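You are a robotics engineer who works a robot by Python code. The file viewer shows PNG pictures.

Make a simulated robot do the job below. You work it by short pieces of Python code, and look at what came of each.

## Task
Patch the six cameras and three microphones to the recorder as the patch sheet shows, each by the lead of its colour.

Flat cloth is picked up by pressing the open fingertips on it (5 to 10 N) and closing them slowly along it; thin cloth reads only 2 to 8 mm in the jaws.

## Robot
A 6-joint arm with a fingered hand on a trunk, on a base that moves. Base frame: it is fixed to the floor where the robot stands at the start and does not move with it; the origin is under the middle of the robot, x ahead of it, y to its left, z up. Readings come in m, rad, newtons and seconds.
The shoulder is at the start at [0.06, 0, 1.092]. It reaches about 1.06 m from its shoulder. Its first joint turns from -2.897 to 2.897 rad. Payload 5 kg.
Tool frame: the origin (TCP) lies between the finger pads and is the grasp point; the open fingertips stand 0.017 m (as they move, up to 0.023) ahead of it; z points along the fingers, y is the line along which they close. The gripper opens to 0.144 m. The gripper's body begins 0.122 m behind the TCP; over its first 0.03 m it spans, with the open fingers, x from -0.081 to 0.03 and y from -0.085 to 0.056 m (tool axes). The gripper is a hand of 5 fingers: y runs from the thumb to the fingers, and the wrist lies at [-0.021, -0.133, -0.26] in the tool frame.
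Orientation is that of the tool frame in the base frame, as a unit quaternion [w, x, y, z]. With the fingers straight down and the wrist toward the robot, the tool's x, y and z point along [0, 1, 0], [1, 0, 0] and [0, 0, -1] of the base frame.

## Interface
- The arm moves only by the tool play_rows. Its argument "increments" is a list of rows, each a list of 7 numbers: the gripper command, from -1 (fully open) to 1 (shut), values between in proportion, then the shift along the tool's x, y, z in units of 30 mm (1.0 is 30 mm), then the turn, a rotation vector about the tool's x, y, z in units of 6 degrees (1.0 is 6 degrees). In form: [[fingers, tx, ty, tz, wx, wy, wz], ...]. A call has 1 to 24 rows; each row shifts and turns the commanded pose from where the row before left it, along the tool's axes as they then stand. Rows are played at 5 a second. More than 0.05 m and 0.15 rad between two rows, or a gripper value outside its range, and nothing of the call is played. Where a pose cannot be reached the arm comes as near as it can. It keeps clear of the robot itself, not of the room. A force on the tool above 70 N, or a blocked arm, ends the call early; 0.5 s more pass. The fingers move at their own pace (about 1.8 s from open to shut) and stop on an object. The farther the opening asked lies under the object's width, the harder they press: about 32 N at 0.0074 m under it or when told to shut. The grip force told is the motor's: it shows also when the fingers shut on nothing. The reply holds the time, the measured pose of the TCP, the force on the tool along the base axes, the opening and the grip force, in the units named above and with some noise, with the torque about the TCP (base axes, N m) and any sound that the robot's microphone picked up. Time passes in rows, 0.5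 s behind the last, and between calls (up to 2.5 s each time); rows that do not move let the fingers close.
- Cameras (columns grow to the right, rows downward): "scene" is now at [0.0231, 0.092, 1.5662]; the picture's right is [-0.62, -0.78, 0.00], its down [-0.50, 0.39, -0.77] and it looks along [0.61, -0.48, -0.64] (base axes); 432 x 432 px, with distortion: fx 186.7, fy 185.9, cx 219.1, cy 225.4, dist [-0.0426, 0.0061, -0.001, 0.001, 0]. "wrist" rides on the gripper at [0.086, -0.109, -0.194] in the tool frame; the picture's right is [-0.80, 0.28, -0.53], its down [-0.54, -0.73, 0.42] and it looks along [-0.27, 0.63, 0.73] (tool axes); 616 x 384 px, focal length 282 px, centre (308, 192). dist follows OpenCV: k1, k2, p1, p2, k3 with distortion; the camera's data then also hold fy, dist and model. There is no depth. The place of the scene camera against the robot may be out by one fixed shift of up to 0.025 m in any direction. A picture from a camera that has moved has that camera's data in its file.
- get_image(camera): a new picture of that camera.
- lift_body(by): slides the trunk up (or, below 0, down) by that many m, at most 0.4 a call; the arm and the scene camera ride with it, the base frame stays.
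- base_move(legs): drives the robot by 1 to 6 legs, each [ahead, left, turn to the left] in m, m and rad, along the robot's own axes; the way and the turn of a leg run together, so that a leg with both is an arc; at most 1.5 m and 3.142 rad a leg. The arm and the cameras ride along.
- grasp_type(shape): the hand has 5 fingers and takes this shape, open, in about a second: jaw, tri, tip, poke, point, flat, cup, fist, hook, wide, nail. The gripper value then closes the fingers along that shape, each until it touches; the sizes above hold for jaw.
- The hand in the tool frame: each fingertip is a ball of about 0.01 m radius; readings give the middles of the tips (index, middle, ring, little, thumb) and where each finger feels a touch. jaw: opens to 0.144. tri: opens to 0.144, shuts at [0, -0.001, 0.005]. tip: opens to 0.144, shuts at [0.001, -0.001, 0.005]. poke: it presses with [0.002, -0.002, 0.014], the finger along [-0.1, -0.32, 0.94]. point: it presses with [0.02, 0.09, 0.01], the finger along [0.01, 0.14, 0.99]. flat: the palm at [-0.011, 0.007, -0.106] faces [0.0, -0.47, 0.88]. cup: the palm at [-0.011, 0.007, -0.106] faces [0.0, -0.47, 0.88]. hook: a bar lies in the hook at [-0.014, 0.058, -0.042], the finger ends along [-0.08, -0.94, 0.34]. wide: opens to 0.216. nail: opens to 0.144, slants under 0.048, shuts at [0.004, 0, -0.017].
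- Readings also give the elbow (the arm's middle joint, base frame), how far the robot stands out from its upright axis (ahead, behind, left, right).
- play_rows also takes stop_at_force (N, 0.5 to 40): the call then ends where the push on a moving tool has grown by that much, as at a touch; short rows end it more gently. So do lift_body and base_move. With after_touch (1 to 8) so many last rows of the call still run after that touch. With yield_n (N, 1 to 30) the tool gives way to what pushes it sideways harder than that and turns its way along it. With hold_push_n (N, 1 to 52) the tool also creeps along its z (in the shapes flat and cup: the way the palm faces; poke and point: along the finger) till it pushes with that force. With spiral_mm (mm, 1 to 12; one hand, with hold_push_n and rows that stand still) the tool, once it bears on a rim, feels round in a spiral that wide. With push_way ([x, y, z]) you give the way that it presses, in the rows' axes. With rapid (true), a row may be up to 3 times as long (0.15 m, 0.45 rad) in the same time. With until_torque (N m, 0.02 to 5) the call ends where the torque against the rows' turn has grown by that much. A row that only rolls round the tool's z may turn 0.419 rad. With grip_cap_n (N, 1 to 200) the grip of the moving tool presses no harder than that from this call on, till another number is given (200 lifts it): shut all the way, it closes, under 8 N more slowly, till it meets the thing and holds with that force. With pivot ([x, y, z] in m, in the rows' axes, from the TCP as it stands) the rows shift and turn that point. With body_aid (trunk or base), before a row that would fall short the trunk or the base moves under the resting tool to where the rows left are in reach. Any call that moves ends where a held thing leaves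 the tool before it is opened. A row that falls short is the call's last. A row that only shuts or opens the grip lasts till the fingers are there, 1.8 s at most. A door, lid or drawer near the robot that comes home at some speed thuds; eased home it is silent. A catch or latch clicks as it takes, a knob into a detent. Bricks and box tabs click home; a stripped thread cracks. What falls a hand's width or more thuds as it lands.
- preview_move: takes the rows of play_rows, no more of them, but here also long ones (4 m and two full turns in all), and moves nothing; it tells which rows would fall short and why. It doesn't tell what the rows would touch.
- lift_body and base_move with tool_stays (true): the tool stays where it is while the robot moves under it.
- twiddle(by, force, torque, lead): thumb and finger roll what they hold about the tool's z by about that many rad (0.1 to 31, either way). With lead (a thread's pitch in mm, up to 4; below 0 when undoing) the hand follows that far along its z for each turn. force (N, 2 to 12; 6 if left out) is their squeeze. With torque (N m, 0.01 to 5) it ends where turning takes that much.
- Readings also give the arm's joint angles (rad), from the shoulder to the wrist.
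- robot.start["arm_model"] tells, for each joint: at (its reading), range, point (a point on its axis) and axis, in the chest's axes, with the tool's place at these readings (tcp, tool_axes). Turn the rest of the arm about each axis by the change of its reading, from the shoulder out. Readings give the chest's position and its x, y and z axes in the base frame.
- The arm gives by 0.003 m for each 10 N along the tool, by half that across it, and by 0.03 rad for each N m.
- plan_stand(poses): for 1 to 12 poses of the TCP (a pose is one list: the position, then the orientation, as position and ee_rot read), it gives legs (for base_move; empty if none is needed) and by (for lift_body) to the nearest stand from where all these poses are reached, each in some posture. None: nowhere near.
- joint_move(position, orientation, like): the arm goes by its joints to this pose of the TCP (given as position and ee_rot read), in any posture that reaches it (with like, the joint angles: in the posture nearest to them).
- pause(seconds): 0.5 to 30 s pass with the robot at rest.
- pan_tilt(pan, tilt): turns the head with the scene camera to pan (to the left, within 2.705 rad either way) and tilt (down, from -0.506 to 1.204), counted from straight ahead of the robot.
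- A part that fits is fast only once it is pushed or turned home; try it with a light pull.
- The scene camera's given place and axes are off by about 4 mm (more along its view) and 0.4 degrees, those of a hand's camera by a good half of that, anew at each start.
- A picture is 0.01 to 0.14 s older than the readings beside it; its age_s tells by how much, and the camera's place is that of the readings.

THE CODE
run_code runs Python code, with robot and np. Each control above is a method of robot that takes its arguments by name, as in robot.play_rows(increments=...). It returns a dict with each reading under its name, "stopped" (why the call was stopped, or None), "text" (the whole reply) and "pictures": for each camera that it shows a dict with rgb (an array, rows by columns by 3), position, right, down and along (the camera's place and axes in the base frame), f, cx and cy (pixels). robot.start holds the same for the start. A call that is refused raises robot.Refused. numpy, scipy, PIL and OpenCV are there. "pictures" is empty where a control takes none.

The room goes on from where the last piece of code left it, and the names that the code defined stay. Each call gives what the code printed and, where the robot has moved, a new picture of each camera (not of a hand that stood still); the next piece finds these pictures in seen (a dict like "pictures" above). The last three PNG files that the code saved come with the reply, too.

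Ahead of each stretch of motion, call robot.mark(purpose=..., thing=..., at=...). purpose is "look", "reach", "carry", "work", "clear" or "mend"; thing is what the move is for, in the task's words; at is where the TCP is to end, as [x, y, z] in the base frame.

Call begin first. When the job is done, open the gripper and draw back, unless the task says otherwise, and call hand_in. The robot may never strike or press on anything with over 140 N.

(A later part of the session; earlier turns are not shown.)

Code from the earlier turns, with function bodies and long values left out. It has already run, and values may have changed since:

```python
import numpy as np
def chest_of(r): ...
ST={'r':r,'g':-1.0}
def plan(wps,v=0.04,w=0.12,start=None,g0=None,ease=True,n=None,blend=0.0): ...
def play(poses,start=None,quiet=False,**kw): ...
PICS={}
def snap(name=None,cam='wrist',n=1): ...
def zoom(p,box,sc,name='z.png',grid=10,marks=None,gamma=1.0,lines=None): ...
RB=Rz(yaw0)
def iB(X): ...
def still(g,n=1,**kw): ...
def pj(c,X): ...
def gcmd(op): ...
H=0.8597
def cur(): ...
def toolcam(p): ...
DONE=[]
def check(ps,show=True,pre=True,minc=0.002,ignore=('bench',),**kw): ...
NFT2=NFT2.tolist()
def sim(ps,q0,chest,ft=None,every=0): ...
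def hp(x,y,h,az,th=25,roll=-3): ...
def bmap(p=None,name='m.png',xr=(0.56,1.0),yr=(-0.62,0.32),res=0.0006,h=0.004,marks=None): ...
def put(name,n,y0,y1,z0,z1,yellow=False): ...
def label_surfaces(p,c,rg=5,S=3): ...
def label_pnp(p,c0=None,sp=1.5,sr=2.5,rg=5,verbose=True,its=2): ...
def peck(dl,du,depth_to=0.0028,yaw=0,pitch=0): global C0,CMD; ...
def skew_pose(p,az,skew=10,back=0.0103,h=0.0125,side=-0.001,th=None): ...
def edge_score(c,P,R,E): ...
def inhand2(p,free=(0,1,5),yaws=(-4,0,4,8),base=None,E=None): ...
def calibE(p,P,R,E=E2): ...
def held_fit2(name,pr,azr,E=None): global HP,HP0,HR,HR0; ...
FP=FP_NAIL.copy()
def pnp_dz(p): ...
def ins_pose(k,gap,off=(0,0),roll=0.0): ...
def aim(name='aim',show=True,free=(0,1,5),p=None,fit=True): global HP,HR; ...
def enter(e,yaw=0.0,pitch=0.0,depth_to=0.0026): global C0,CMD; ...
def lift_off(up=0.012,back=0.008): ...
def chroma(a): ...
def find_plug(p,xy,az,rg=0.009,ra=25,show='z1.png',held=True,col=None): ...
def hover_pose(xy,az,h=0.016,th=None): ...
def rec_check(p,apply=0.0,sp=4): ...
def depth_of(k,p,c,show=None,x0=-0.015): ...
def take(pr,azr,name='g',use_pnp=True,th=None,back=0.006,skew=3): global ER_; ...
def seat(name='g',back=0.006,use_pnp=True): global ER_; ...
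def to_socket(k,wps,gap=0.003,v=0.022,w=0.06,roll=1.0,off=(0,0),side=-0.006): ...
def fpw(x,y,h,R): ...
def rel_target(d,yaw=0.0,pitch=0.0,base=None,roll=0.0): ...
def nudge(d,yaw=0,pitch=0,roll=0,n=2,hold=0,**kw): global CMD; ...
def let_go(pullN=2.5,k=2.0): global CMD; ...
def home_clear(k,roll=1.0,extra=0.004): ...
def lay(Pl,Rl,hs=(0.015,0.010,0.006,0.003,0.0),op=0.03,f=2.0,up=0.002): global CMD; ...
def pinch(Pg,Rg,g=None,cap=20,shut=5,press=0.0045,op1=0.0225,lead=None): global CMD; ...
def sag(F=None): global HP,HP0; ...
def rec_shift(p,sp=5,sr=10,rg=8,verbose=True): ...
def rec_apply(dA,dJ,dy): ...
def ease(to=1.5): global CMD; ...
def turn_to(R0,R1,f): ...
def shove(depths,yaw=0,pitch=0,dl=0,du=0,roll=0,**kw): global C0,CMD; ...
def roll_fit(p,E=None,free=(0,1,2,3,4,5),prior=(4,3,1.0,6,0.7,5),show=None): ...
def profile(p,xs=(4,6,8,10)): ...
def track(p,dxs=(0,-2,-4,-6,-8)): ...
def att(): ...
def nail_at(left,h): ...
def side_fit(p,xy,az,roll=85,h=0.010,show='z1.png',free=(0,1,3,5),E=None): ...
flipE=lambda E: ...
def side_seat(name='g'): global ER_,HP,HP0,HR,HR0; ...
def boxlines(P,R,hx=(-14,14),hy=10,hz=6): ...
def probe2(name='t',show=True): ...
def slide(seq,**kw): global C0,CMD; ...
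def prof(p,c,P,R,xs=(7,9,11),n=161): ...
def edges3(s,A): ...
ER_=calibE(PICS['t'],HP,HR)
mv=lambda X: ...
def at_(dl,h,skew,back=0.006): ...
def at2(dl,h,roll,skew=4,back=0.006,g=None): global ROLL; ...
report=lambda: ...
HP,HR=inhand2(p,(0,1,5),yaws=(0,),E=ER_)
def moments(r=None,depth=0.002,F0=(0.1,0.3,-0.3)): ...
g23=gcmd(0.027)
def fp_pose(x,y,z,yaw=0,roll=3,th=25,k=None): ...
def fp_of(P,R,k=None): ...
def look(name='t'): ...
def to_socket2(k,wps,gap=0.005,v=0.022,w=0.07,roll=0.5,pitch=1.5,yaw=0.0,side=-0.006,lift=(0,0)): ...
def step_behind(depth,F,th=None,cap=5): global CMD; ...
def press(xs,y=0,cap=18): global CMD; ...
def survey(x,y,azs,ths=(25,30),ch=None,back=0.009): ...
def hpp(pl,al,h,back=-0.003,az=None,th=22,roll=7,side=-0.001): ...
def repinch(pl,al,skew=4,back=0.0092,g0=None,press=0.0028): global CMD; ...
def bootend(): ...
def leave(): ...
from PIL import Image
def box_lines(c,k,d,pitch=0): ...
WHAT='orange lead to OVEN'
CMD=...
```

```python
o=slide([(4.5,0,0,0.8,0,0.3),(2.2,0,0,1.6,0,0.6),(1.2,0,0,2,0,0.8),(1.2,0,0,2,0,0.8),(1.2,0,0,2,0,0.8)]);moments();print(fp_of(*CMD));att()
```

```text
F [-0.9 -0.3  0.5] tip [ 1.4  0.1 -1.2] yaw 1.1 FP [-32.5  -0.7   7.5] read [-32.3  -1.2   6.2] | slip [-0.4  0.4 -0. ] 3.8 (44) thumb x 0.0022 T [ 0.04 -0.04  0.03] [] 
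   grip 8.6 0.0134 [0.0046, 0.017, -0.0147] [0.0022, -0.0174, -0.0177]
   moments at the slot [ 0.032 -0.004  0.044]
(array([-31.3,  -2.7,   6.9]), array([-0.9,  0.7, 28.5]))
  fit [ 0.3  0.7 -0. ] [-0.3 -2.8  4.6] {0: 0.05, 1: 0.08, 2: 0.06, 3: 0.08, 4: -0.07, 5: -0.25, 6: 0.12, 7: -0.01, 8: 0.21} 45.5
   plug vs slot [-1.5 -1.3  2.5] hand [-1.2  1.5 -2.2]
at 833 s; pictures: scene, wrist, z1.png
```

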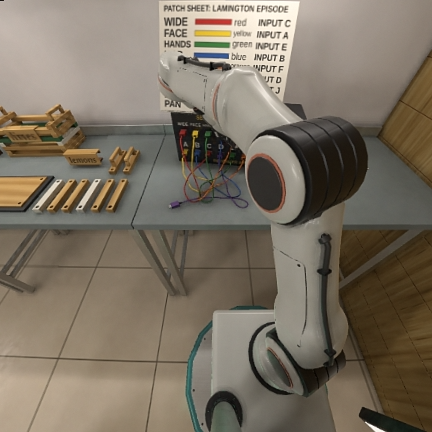

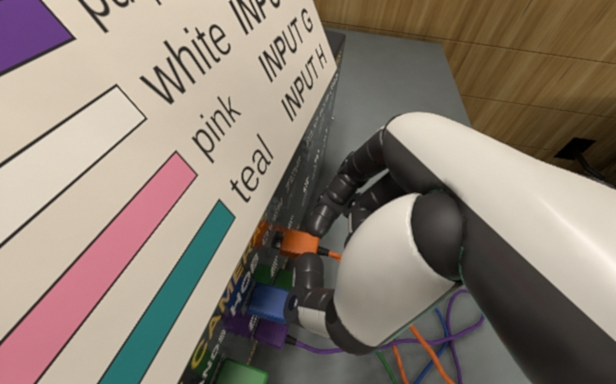

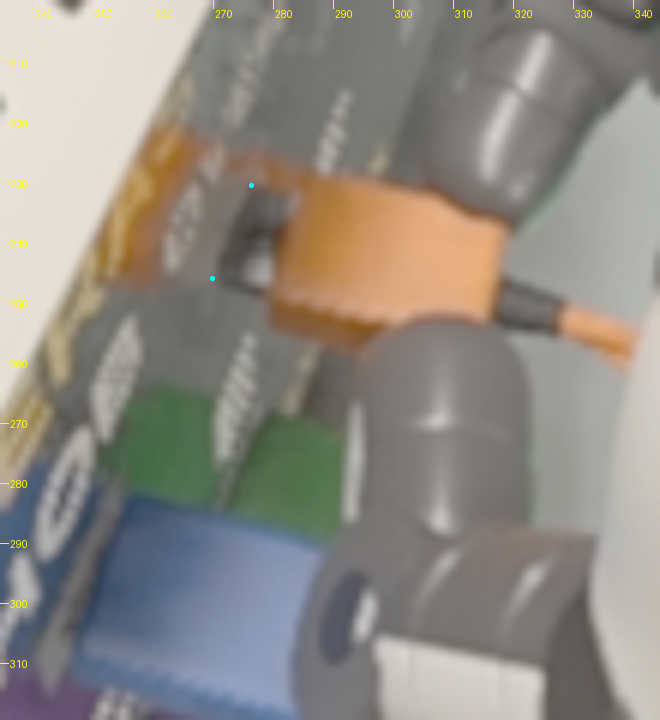

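```python
o=slide([(2.5,-0.2,0,0.6,0,-0.3),(4,-0.4,0,1.2,0,-1.0),(5,-0.5,0,1.5,0,-1.8),(5.8,-0.5,0,1.5,0,-2.5),(6.3,-0.5,0,1.5,0,-2.5),(6.3,-0.5,0,1.5,0,-2.5),(6.3,-0.5,0,1.5,0,-2.5)]);moments();print(fp_of(*CMD));att()
```

```text
F [-5.8 -0.8  0.9] tip [ 2.3  0.6 -0.2] yaw 4.2 FP [-30.7  -1.7   8.4] read [-30.   -1.3   6.7] | slip [-1.2  0.7 -0. ] 5.1 (40) thumb x 0.0007 T [ 0.08 -0.04 -0.05] [] 
   grip 19.7 0.0134 [0.0046, 0.017, -0.0147] [0.0007, -0.0183, -0.0183]
   moments at the slot [ 0.07   0.054 -0.038]
(array([-26.3,  -3.7,   6.8]), array([ 0.6, -1.8, 28.5]))
  fit [-0.5  0.2 -1.4] [-0.2 -1.7  5.5] {0: 0.16, 1: 0.26, 2: -0.14, 3: 0.01, 4: -0.31, 5: -0.1, 6: 0.04, 7: -0.06, 8: 0.2} 41.1
   plug vs slot [-3.5 -0.5  5.1] hand [-3.4  1.1 -0.5]
at 835 s; pictures: scene, wrist, z1.png
```

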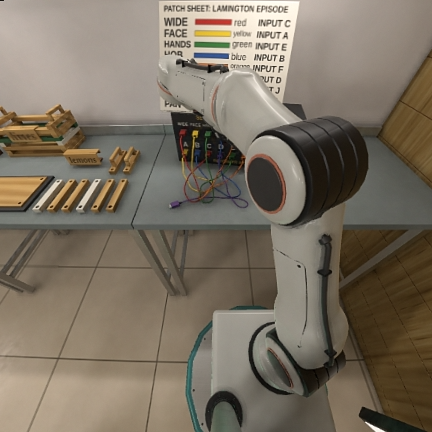

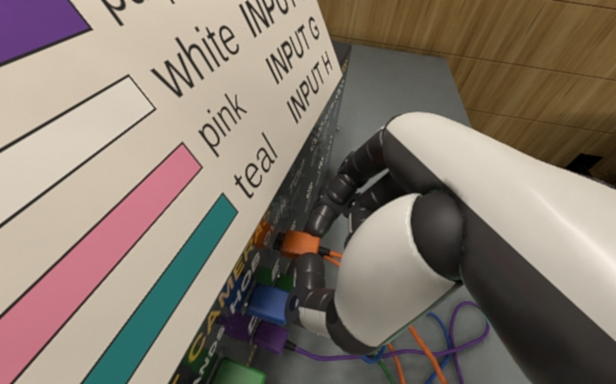

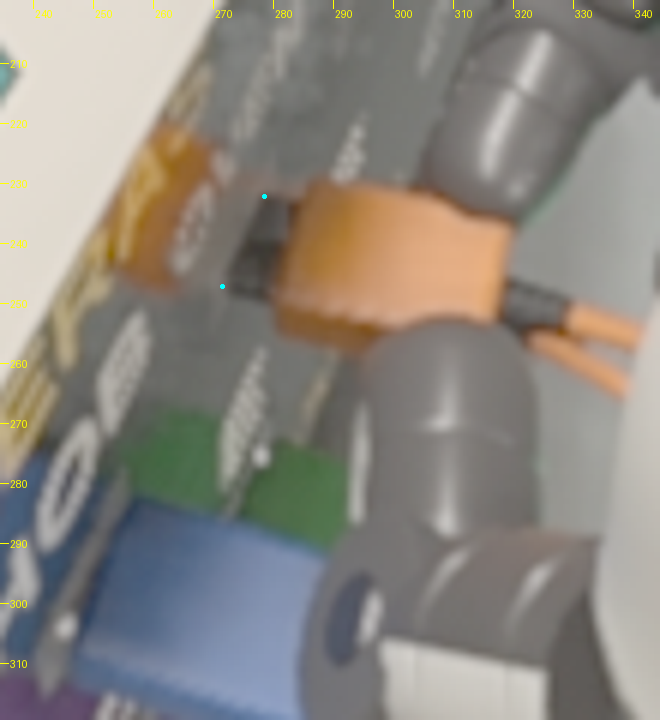

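```python
o=slide([(6.6,0.1,0,-0.4,0,0.4),(7.2,0.2,0,-0.9,0,0.9),(8,0.2,0,-1.2,0,1.4),(8.6,0.2,0,-1.2,0,1.7),(8.6,0.2,0,-1.2,0,1.7),(8.6,0.2,0,-1.2,0,1.7)]);moments();print(fp_of(*CMD));att()
```

```text
F [-10.6  -3.3   2. ] tip [ 2.9  0.7 -0. ] yaw 4.2 FP [-29.5  -1.7   8.6] read [-29.2  -1.6   7.5] | slip [-1.8  0.8 -0. ] 6.3 (44) thumb x 0.0007 T [ 0.11 -0.08  0.06] [] 
   grip 20.1 0.0134 [0.0043, 0.0182, -0.0151] [0.0007, -0.0183, -0.0183]
   moments at the slot [0.077 0.08  0.133]
(array([-23.9,  -3.1,   6.8]), array([-0.6, -0.1, 28.5]))
  fit [-1.2  0.5 -1. ] [-0.7 -0.4  6. ] {0: 0.1, 1: 0.17, 2: -0.09, 3: -0.0, 4: -0.12, 5: -0.12, 6: 0.06, 7: 0.02, 8: 0.15} 45.0
   plug vs slot [-2.4  1.1  4.2] hand [-1.8  1.4 -1.7]
at 836 s; pictures: scene, wrist, z1.png
```

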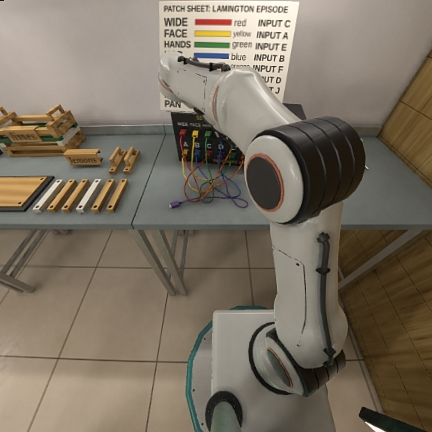

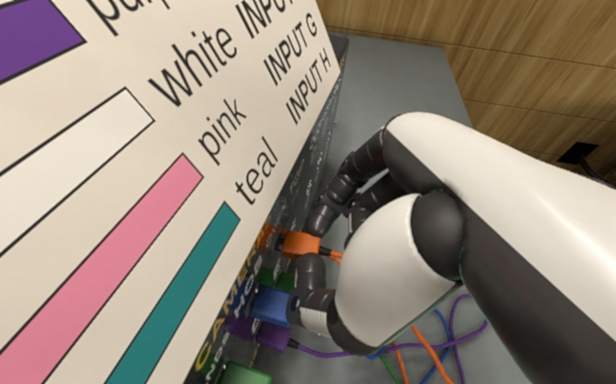

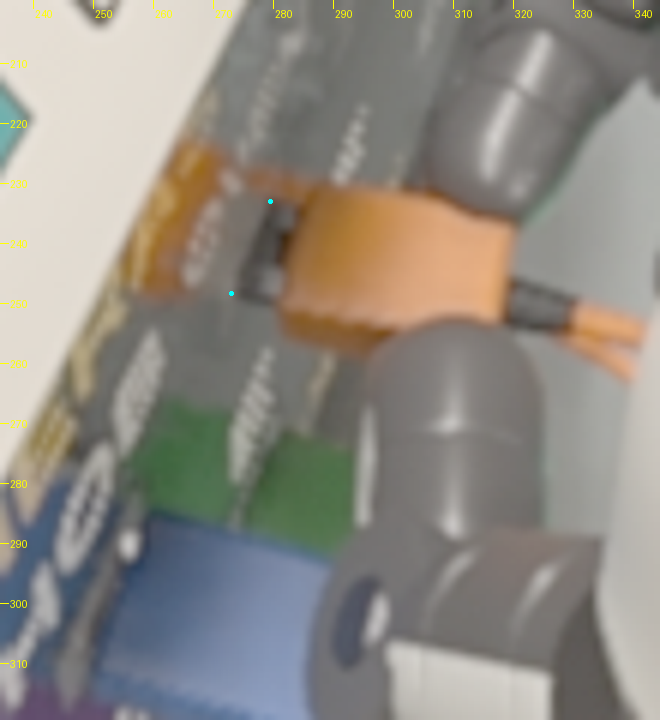

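```python
o=slide([(8.2,0,0,0.4,0.8,-0.5),(8.4,-0.1,0.1,0.8,1.6,-1.0),(9,-0.2,0.2,0.8,2.2,-1.2),(9.4,-0.2,0.2,0.4,2.4,-0.7),(9.6,-0.2,0.2,0.2,2.4,-0.4),(9.6,-0.2,0.2,0.2,2.4,-0.4),(9.6,-0.2,0.2,0.2,2.4,-0.4)]);moments();print(fp_of(*CMD));att()
```

```text
F [-9.7 -1.6  1.8] tip [ 3.8  0.6 -1.1] yaw 5.5 FP [-28.   -2.5   8.8] read [-27.   -1.7   9. ] | slip [-2.  1.  0.] 7.5 (43) thumb x 0.0007 T [ 0.04 -0.13  0.  ] [] 
   grip 20.1 0.0135 [0.0043, 0.0182, -0.0151] [0.0007, -0.0183, -0.0183]
   moments at the slot [ 0.019 -0.008  0.018]
(array([-22.5,  -3.3,   8.4]), array([-0.4, -0.5, 26.2]))
  fit [-1.3  0.9 -0.8] [ 0.1 -0.8  7.5] {0: 0.09, 1: 0.15, 2: -0.09, 3: 0.09, 4: -0.14, 5: -0.26, 6: 0.14, 7: -0.06, 8: 0.38} 43.4
   plug vs slot [-1.9  2.9  5.9] hand [-2.2  3.6 -1.6]
at 837 s; pictures: scene, wrist, z1.png
```

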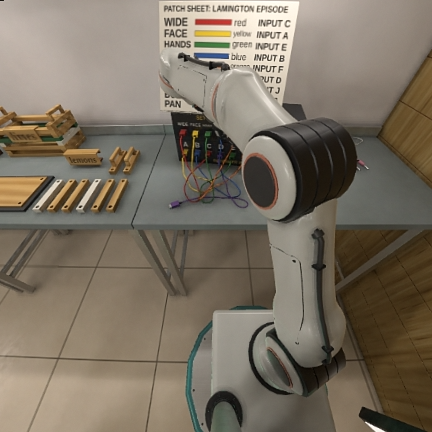

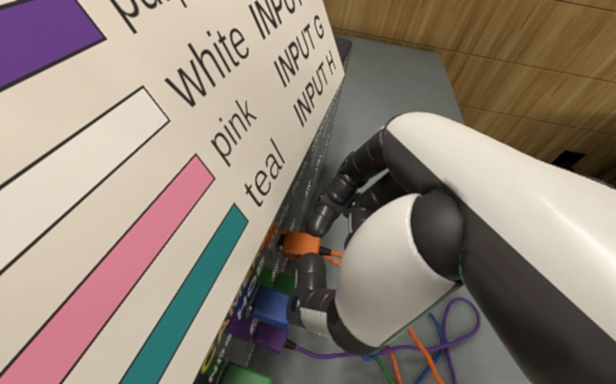

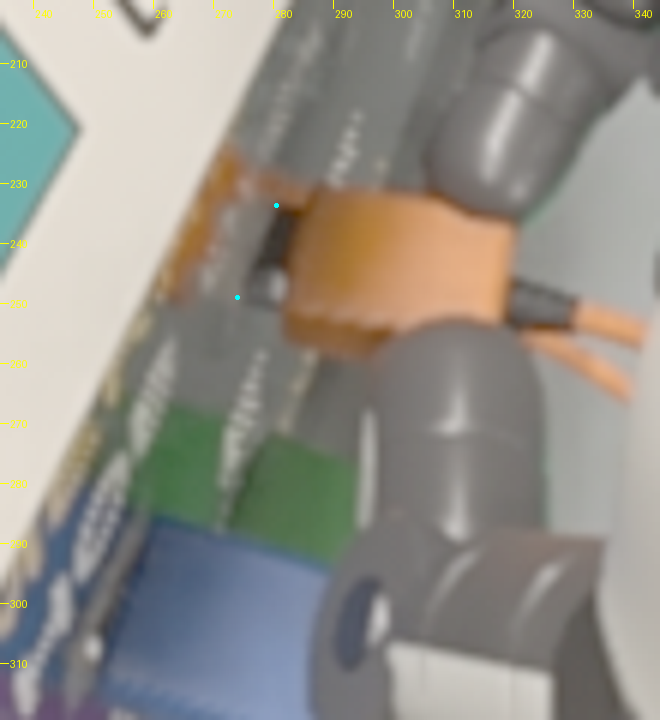

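```python
o=slide([(9.4,0.1,0,-0.8,0.2,0),(9.6,0.3,0,-1.6,0.4,0),(10,0.4,0,-2.2,0.5,0),(10,0.4,0,-2.2,0.5,0),(10,0.4,0,-2.2,0.5,0)]);moments();print(fp_of(*CMD));att();rec_shift(PICS['t'])
```

```text
F [-10.8  -3.2   1.9] tip [ 4.3  1.  -0.6] yaw 3.2 FP [-27.3  -0.7   9.6] read [-26.2   0.    9.4] | slip [-2.1  0.8 -0. ] 7.5 (39) thumb x 0.0012 T [ 0.07 -0.12  0.01] [] 
   grip 20.5 0.0135 [0.0043, 0.0182, -0.0151] [0.0012, -0.0167, -0.018]
   moments at the slot [0.042 0.009 0.08 ]
(array([-22. ,  -1.6,   8.7]), array([-2.6, -0.5, 25.7]))
  fit [-1.5  0.5 -1.2] [-0.5  0.3  6.7] {0: 0.07, 1: 0.32, 2: -0.12, 3: -0.05, 4: -0.13, 5: -0.25, 6: 0.19, 7: -0.05, 8: 0.28} 39.7
   plug vs slot [-2.1  4.7  2.9] hand [-1.9  4.3 -3.8]
labels HANDS:0.92 HOB:0.93 D:0.65 | shift [-1.5 -0.9  0.2] rot [ 1.1 -0.3 -0.2]
{'A': [1.4, 1.1, -0.1], 'WIDE': [1.4, 1.1, -0.1], 'E': [1.3, 1.1, -0.4], 'J': [1.2, 1.1, -0.6]}
at 839 s; pictures: scene, wrist, z1.png
```

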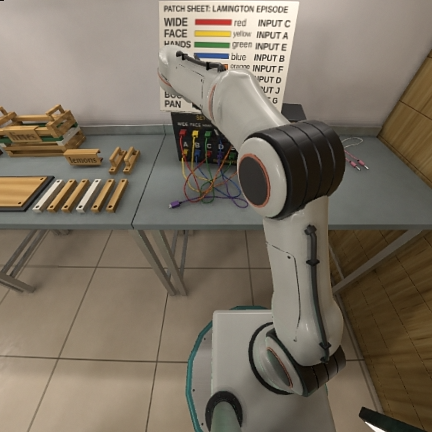

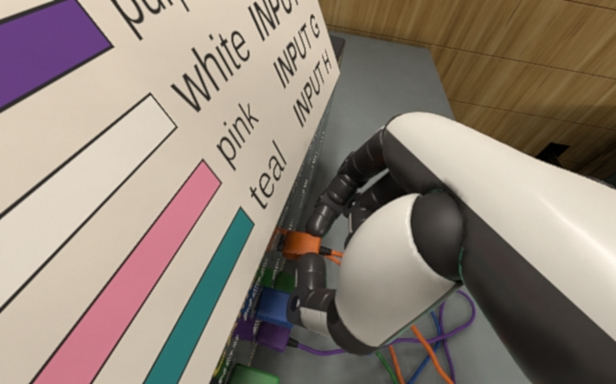

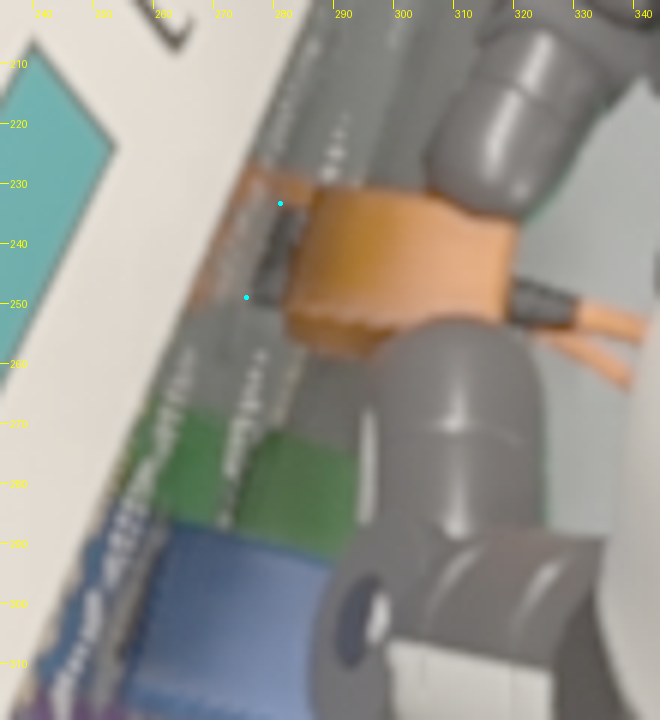

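```python
step_behind(4.3,10.8,30);moments(depth=0.003)
try: bootend()
except Exception as ex: print(ex)
```

```text
F [-5.2 -0.1  0. ] tip [3.7 1.  0. ] yaw -3.2 25 FP [-51.9   2.    5.5] read [-53.1   3.    4. ] [[0.0101, 0.0006, -0.0108], None, None, None, None] 0.0 5.0 []
   moments at the slot [-0.008  0.046  0.044]
contact at [-43.8   2.1   2. ] cmd (array([-46.5,  -0. ,   4.5]), array([-0.,  7., 30.]))
at 845 s; pictures: scene, wrist, z1.png
```

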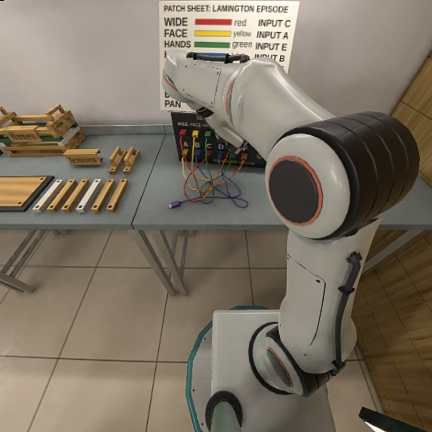

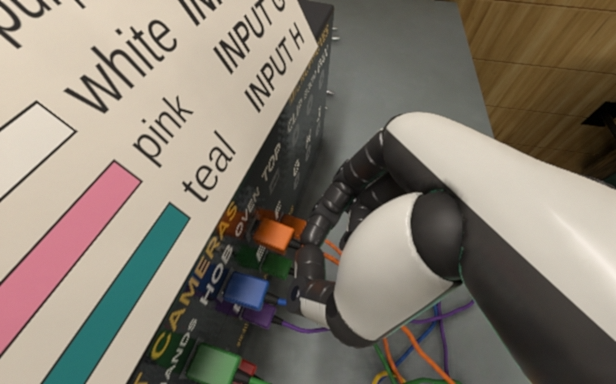

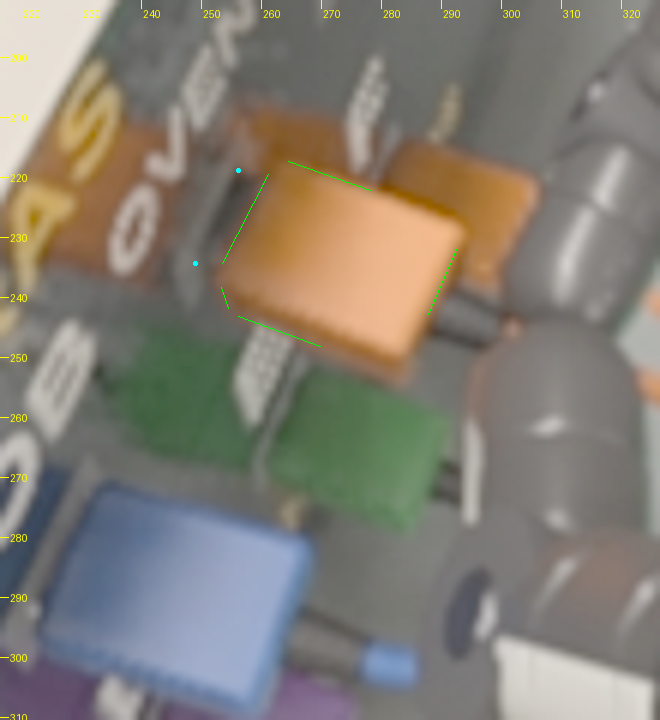

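```python
def push(seq,cap=18):
    """seq of (x,y,z) for FP in mm from the socket"""
    global CMD
    _,(yw,rl,th)=fp_of(*CMD)
    ps=[(*fp_pose(x,y,z,yw,rl,th),1) for x,y,z in list(seq)+[seq[-1]]*2]
    robot.mark(purpose='work',thing=WHAT+': press home',at=ps[-1][0].tolist())
    r=play(ps,start=CMD,grip_cap_n=cap,quiet=True);CMD=ps[-1][:2];look();moments(depth=0.003)
    try: bootend()
    except Exception: pass
    return 'snap' in r['text']
push([(-47,-1.5,5),(-46.5,-3,5.3),(-44.5,-4,5.2),(-42,-4.4,5),(-40,-4.6,4.6)])
```

```text
F [-11.1   0.2  -0.1] tip [4.7 0.2 0. ] yaw 0.5 21 FP [-48.2  -3.8   7. ] read [-47.3  -2.8   6.6] [[0.0063, 0.0, -0.0119], None, None, None, [0.0067, -0.006, -0.0113]] 0.0 5.0 []
   moments at the slot [-0.036 -0.021 -0.012]
contact at [-41.5   0.    4. ] cmd (array([-40. ,  -4.6,   4.6]), array([-0.,  7., 30.]))
at 846 s; pictures: scene, wrist, z1.png
```

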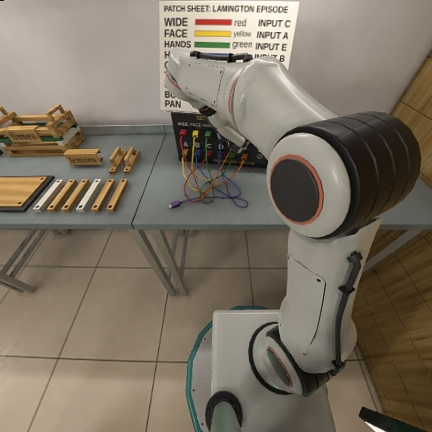

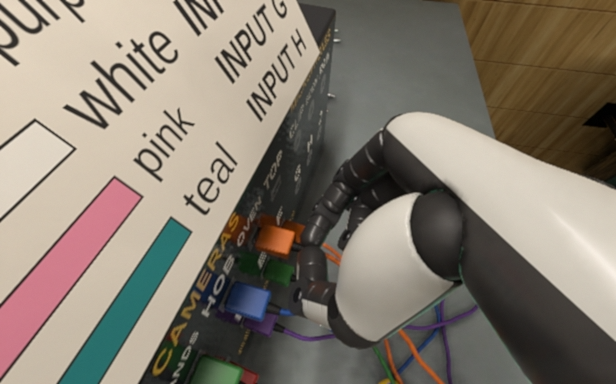

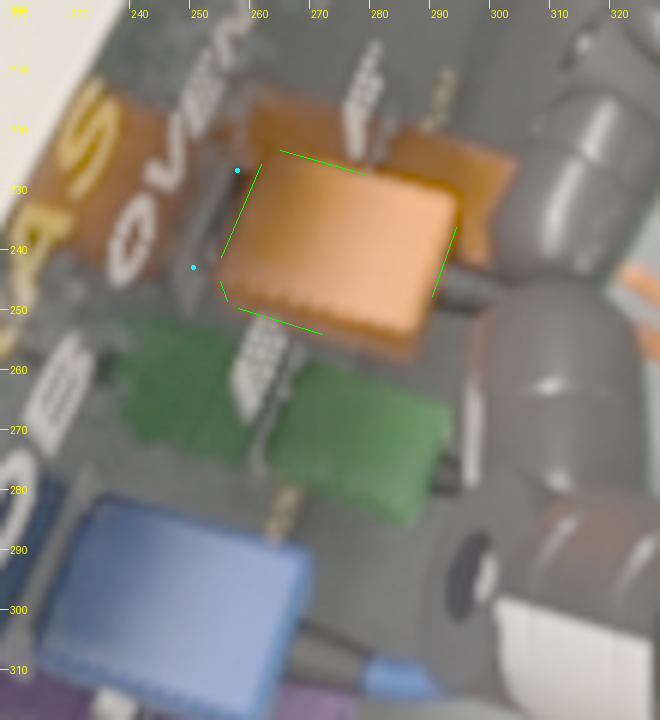

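```python
push([(-39,-4.7,3.8),(-38,-4.9,3.0),(-37,-5,2.4)])
```

```text
F [-9.7 -0.3 -0.2] tip [8.5 0.7 0. ] yaw 0.0 23 FP [-44.2  -3.9   3.6] read [-43.6  -2.7   3.3] [[0.0064, -0.0008, -0.0126], None, None, None, [0.0074, -0.0062, -0.0121]] 0.0 4.8 ['heard: snap']
   moments at the slot [-0.02  -0.017 -0.001]
contact at [-37.9   0.6   1.7] cmd (array([-37. ,  -5. ,   2.4]), array([-0.,  7., 30.]))
at 847 s; pictures: scene, wrist, z1.png
```

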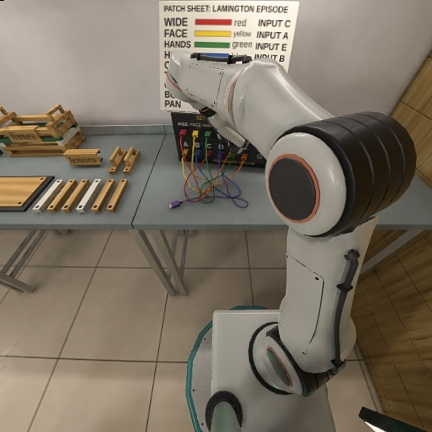

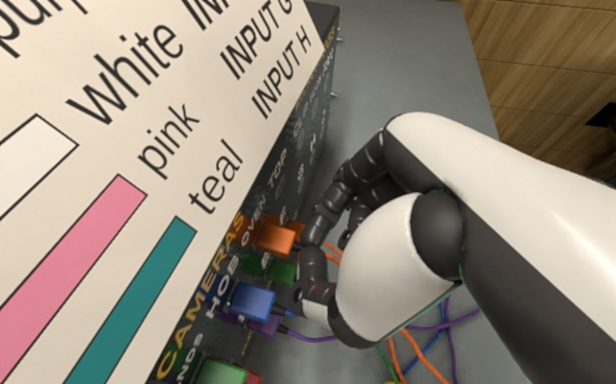

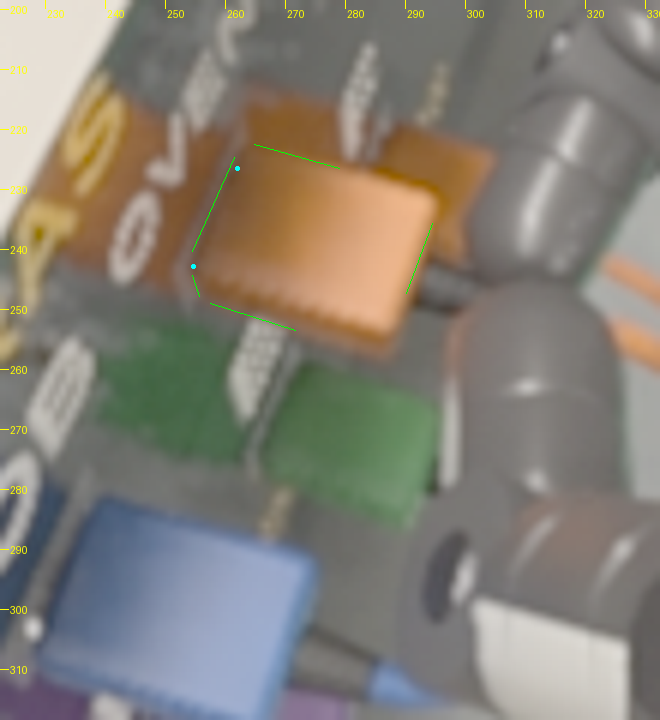

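```python
DONE.append('OVEN')
rec_shift(PICS['t'])
p=bmap(xr=(0.6,1.0),yr=(-0.25,0.3),res=0.0004)
zoom(p,(160,150,260,225),10,'z2.png',gamma=0.8)
survey(0.70,0.14,(30,60,80,95,108,115),ths=(25,30))
```

```text
labels HANDS:0.91 HOB:0.91 OVEN:0.83 TOP:0.92 CLIP:0.92 BOOM:0.92 PAN:0.88 G:0.89 H:0.88 J:0.89 CAM:0.84 | shift [-0.7 -1.2  0.3] rot [ 0.3 -0.6 -2.6]
{'A': [1.2, 1.2, -0.3], 'WIDE': [1.1, 1.1, -0.3], 'E': [0.7, 1.2, -0.4], 'J': [0.2, 1.2, -0.5]}
(0.7, 0.14) 25 30: kit 0.129 m0.56(q2) | 60: kit 0.157 m0.35(q2) | 80: kit 0.175 m0.30(q2) | 95: kit 0.176 m0.32(q2) | 108: kit 0.169 m0.38(q2) | 115: kit 0.162 m0.43(q2)
(0.7, 0.14) 30 30: kit 0.130 m0.49(q2) | 60: kit 0.158 m0.28(q2) | 80: kit 0.175 m0.25(q2) | 95: kit 0.176 m0.29(q2) | 108: kit 0.170 m0.36(q2) | 115: rec 0.162 m0.41(q2)
at 847 s; pictures: m.png, z2.png
```

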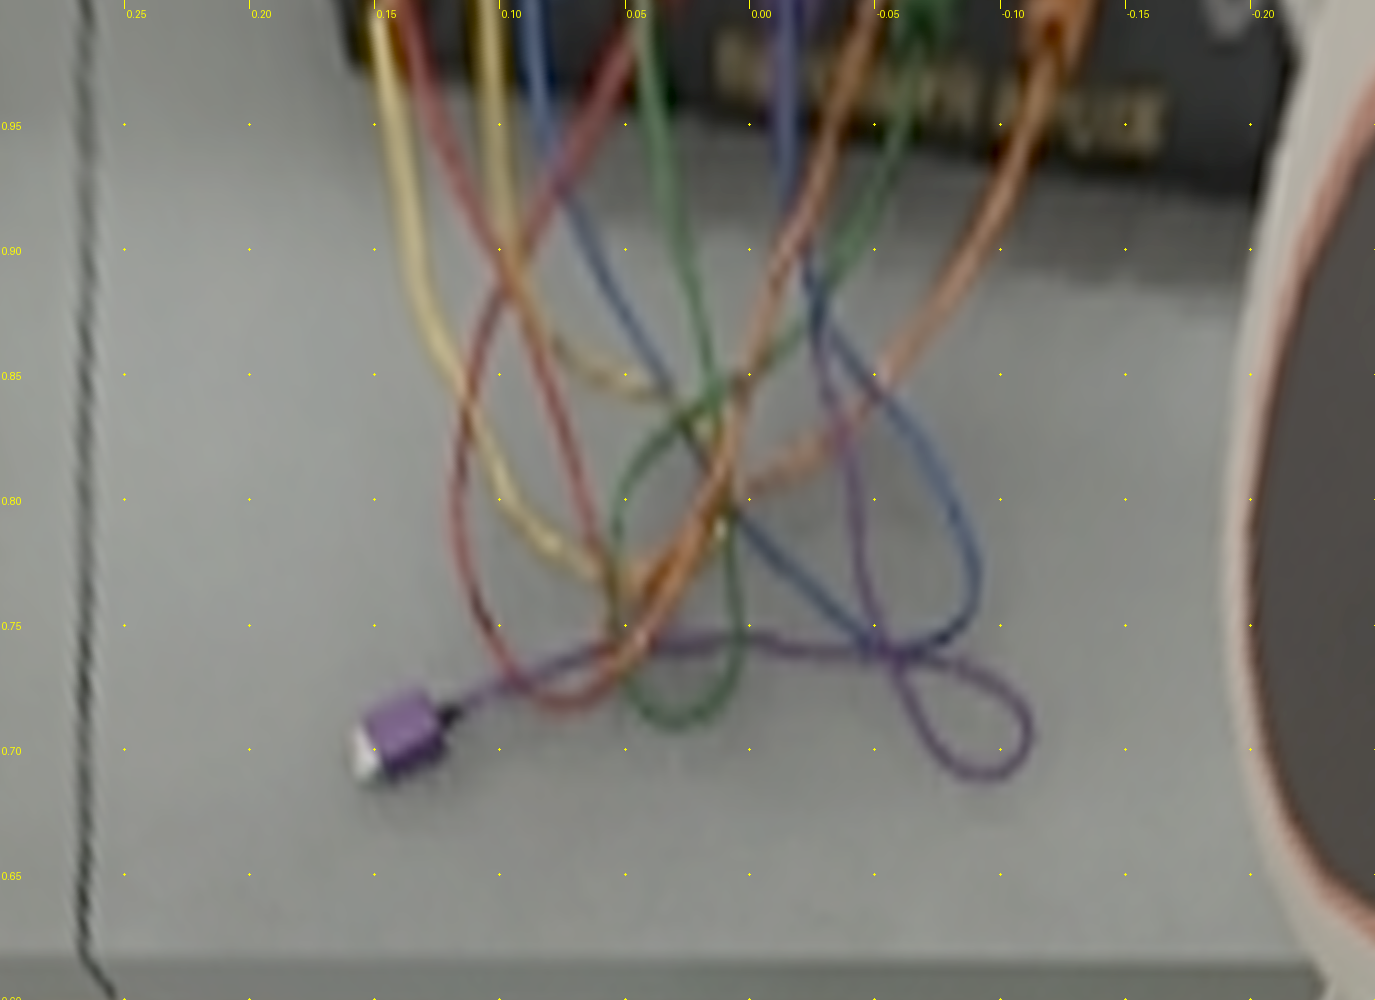

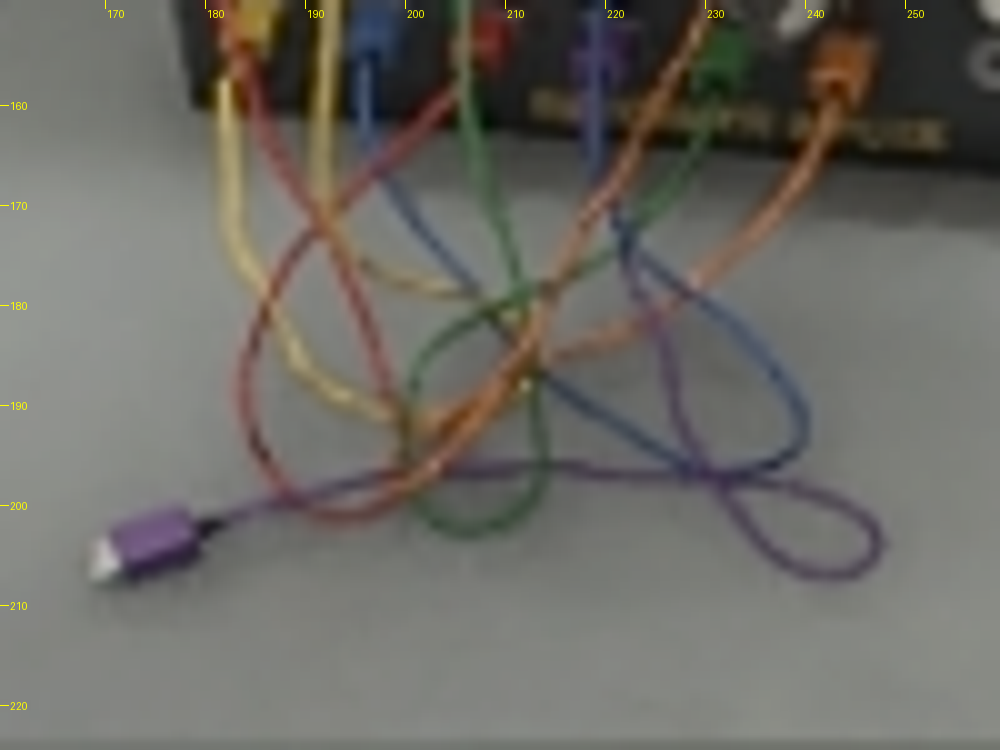

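```python
L=leave()
Ph,Rh=hover_pose((0.704,0.139),np.radians(110),h=0.024)
P1,R1=fp_pose(-75,-2,35,3,6,30)
P2,R2=hp(0.775,0.02,0.15,40,30,3)
P3,R3=hp(0.715,0.115,0.085,97,30,1.5)
ps=L+plan([(P1,R1,g23),(P2,R2,g23),(P3,R3,g23),(Ph,Rh,g23)],v=0.026,w=0.11,start=L[-1][:2],g0=L[-1][2],blend=1.2)
check(ps,ft=NFT2)
q=sim(ps,ST['r']['joint angles'],chest_of(ST['r']),every=3)
```

```text
26 rows; ikerr 0.0 max dq 0.25 end q [-0.35 -0.11  2.12  0.64  0.73 -0.62] {'bench': (0.026, 25), 'rec': (0.029, 0), 'sheet': (0.046, 0)}
26 rows err 0.0 dq 0.25 margin [2.28 1.15 0.43 1.59 1.08 1.08] end [-0.35 -0.11  2.12  0.64  0.73 -0.62] {'bench': (0.026, 25), 'rec': (0.029, 0)}
[[-0.45  0.28  1.4  -1.25  1.74  1.92]
 [-0.46  0.27  1.39 -1.25  1.76  1.91]
 [-0.5   0.19  1.45 -1.27  1.77  1.87]
 [-0.55 -0.01  1.7  -1.17  1.5   1.81]
 [-0.58 -0.18  1.89 -1.05  1.24  1.68]
 [-0.56 -0.28  2.03 -0.85  0.96  1.46]
 [-0.49 -0.32  2.11 -0.49  0.71  1.05]
 [-0.42 -0.29  2.14  0.04  0.6   0.37]
 [-0.37 -0.18  2.14  0.52  0.67 -0.37]]
at 847 s; pictures: scene, wrist
```

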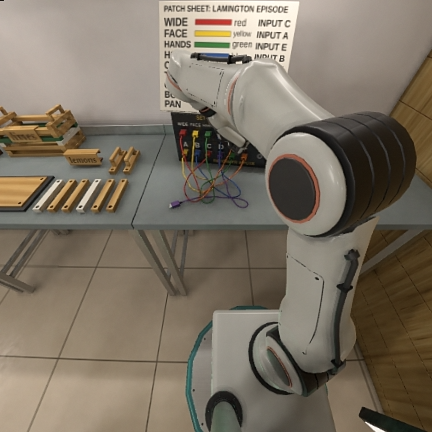

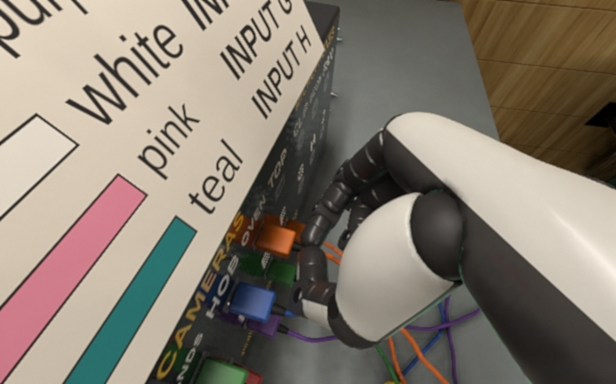

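```python
robot.mark(purpose='clear',thing='orange lead at OVEN',at=L[-1][0].tolist())
r=play(ps[:4],start=CMD,quiet=True)
KK='TOP';WHAT='purple lead to TOP'
robot.mark(purpose='reach',thing='free plug of the purple lead',at=ps[-1][0].tolist())
r=play(ps[4:],start=ps[3][:2]);CMD=ps[-1][:2]
p=snap('h',n=6);Image.fromarray(p['rgb'].astype('uint8')).resize((1232,768),Image.LANCZOS).save('w.png')
pl,al=find_plug(p,(0.704,0.139),np.radians(110))
```

```text
t:854.3 | position:[0.7127, -0.0727, 0.8776] | ft_force:[0.3, 0.6, -0.5] | ft_torque:[0.01, 0.01, 0.02] | opening:0.0255 | finger_force:0.0 | joint angles:[-0.347, -0.108, 0.0, 2.128, 0.644, 0.726, -0.628] | stopped:  | []
coarse 0.82 [0.702 0.138] 115
plug [0.7021 0.1384 0.8657] 113.9 {0: 0.03, 1: 0.09, 2: -0.81, 3: 0.86, 4: -0.04, 5: 0.13}
at 854 s; pictures: scene, wrist, w.png, z1.png
```

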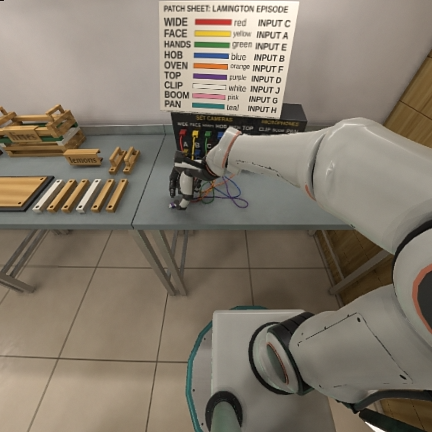

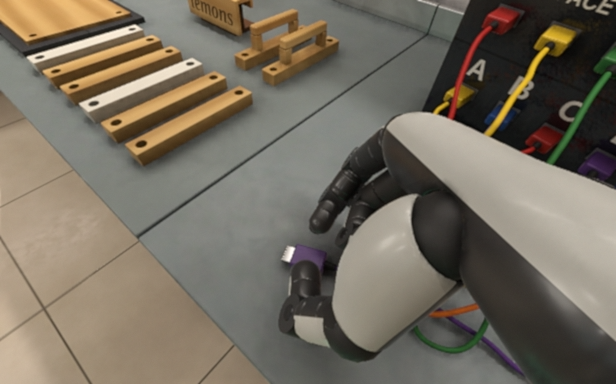

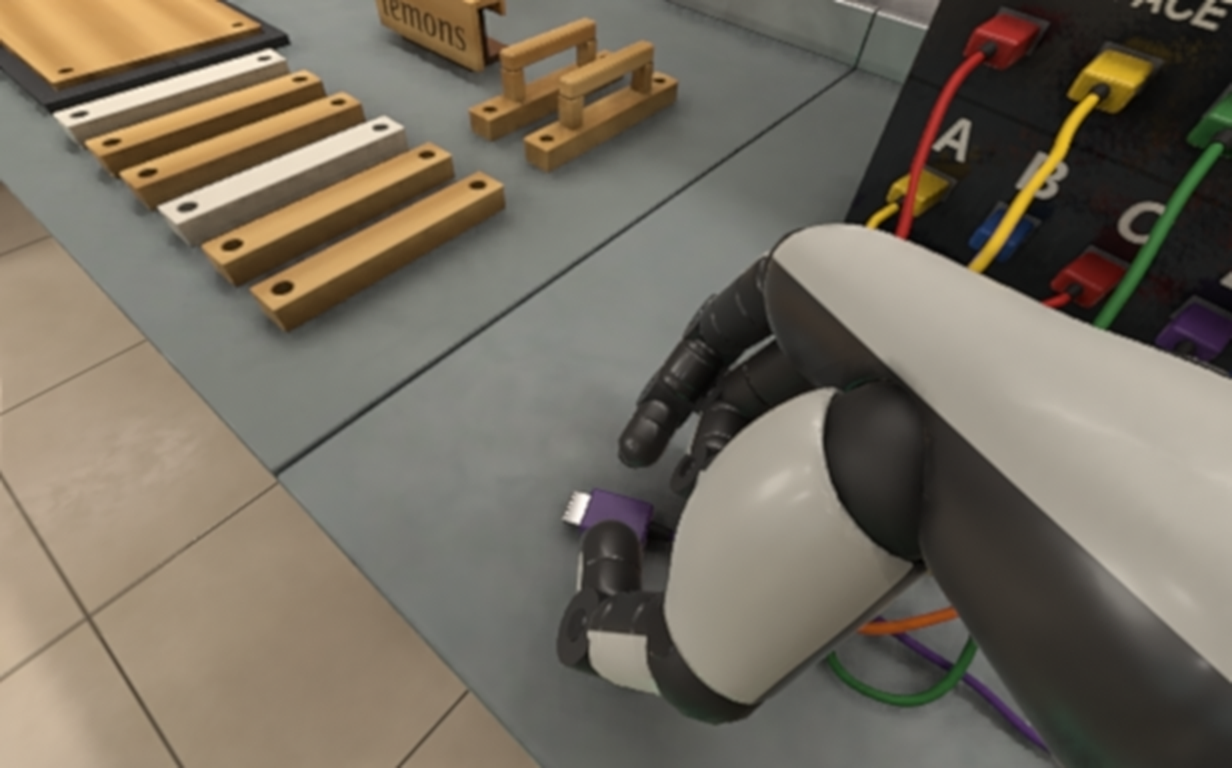

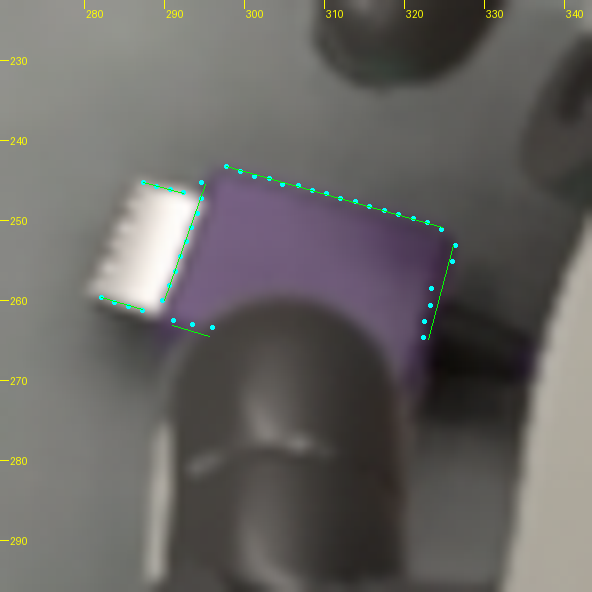

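```python
Pg,Rg=skew_pose(pl[:2],al,skew=4,back=0.0088)
robot.mark(purpose='reach',thing='free plug of the purple lead',at=Pg.tolist())
ok=pinch(Pg,Rg,press=0.0022,op1=0.0235,shut=4)
if ok:
    ease();seat('g',back=0.0088);c0=toolcam(PICS['g'])
    zoom(c0,(260,210,340,275),9,'z1.png',gamma=0.6,lines=[pj(c0,HP+np.array([e_[0],e_[1]])*1e-3@HR.T) for e_ in ER_])
```

```text
t:856.8 | position:[0.7109, -0.0777, 0.8554] | ft_force:[-1.4, 0.4, 4.1] | ft_torque:[-0.03, -0.07, -0.05] | opening:0.0233 | finger_force:0.1 | joint angles:[-0.316, -0.051, 0.0, 2.128, 0.721, 0.775, -0.829] | stopped: stopped in row 7: the held thing left the tool; the commanded pose is  | ['touch: [[-0.0028, 0.0184, -0.0078], -, -, -, [-0.002, -0.0164, -0.0062]]']
touch world [[0.7214, 0.139, 0.0006], None, None, None, [0.69, 0.124, 0.0005]]
[[0.7217 0.1438 0.0118]
 [0.681  0.1202 0.0137]]
at 857 s; pictures: scene, wrist
```

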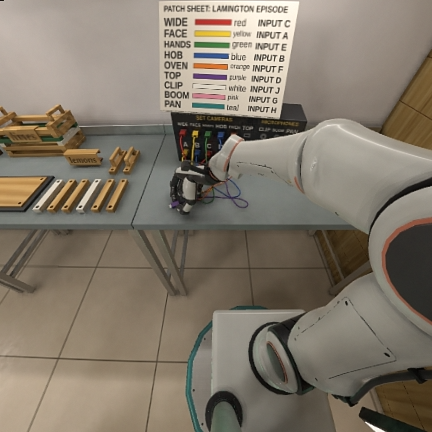

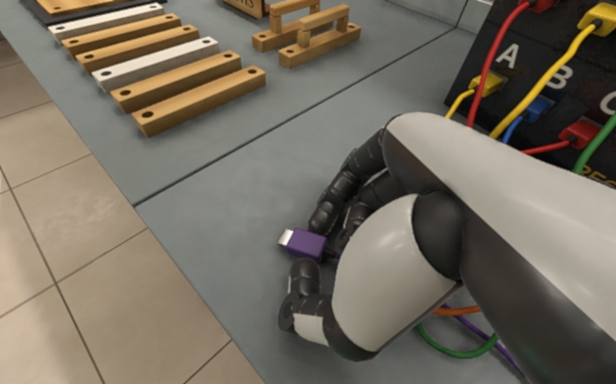

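```python
print(ST['r']['stopped'])
p=snap('h',n=6)
pl,al=find_plug(p,pl[:2],al,rg=0.005,ra=15)
P,R=cur();f=iB(P+R@FP);u=np.array([np.cos(al),np.sin(al)]);d=pl[:2]-f[:2];print('ahead',d@u,'left',d@[-u[1],u[0]],f[2]-H)
```

```text
stopped in row 7: the held thing left the tool; the commanded pose is now the measured one
coarse 0.97 [0.7011 0.1364] 119
plug [0.7004 0.1371 0.8657] 114.6 {0: -0.14, 1: 0.27, 2: -0.78, 3: 0.22, 4: -0.14, 5: 0.03}
ahead 0.005778803511702845 left -0.00019013491722819813 0.012440733289231787
at 857 s; pictures: z1.png
```

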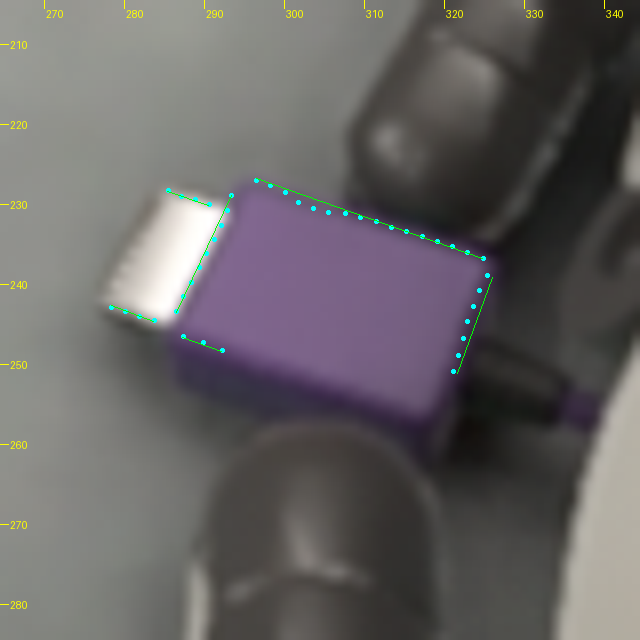

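```python
P,R=cur();CMD=(P,R);g1=gcmd(0.0235);U=RB@np.array([u[0],u[1],0])
Pn=P-U*0.0027
ps=[(P-U*0.002+[0,0,0.0006],R,g1),(Pn-[0,0,0.0006],R,g1),(Pn-[0,0,0.002],R,g1),(Pn-[0,0,0.002],R,g1)]
r=play(ps,start=CMD,grip_cap_n=20);CMD=ps[-1][:2]
if not r['stopped']:
    r=still(1.0,4);ease();seat('g',back=0.0088);c0=toolcam(PICS['g'])
    zoom(c0,(260,210,340,275),9,'z1.png',gamma=0.6,lines=[pj(c0,HP+np.array([e_[0],e_[1]])*1e-3@HR.T) for e_ in ER_])
```

```text
t:857.9 | position:[0.7119, -0.0782, 0.8561] | ft_force:[0.2, 2.5, 8.5] | ft_torque:[-0.01, -0.17, 0.03] | opening:0.0243 | finger_force:0.2 | joint angles:[-0.311, -0.051, 0.0, 2.128, 0.726, 0.778, -0.841] | stopped:  | ['touch: [[-0.0029, 0.016, -0.0062], -, -, -, -]']
t:859.6 | position:[0.711, -0.0817, 0.856] | ft_force:[0.9, -1.8, 5.0] | mean force:[0.96, 0.5, 5.65] | ft_torque:[0.06, -0.13, -0.01] | opening:0.0153 | finger_force:20.0 | joint angles:[-0.309, -0.049, 0.0, 2.129, 0.726, 0.778, -0.841] | stopped:  | ['touch: [[0.0033, 0.013, -0.0142], -, -, -, [0.0028, -0.01, -0.0181]]']
eased to [0.89, -1.62, 3.08] 0.0151 19.7 [[0.0046, 0.0129, -0.0138], None, None, None, [0.0034, -0.0104, -0.0168]]
held [ 8.69 -0.43 -7.56] [0. 0. 5.] {0: -0.12, 1: 0.24, 2: -0.53, 3: 0.38, 4: -0.27, 5: 0.09, 6: -0.38} finger mid [0.6 0.2 0.9]
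pnp: plug too high by -0.59 tilt [  0.    0.1 130.6]
held now [ 8.6 -1.  -7.1]
at 860 s; pictures: scene, wrist, z1.png
```

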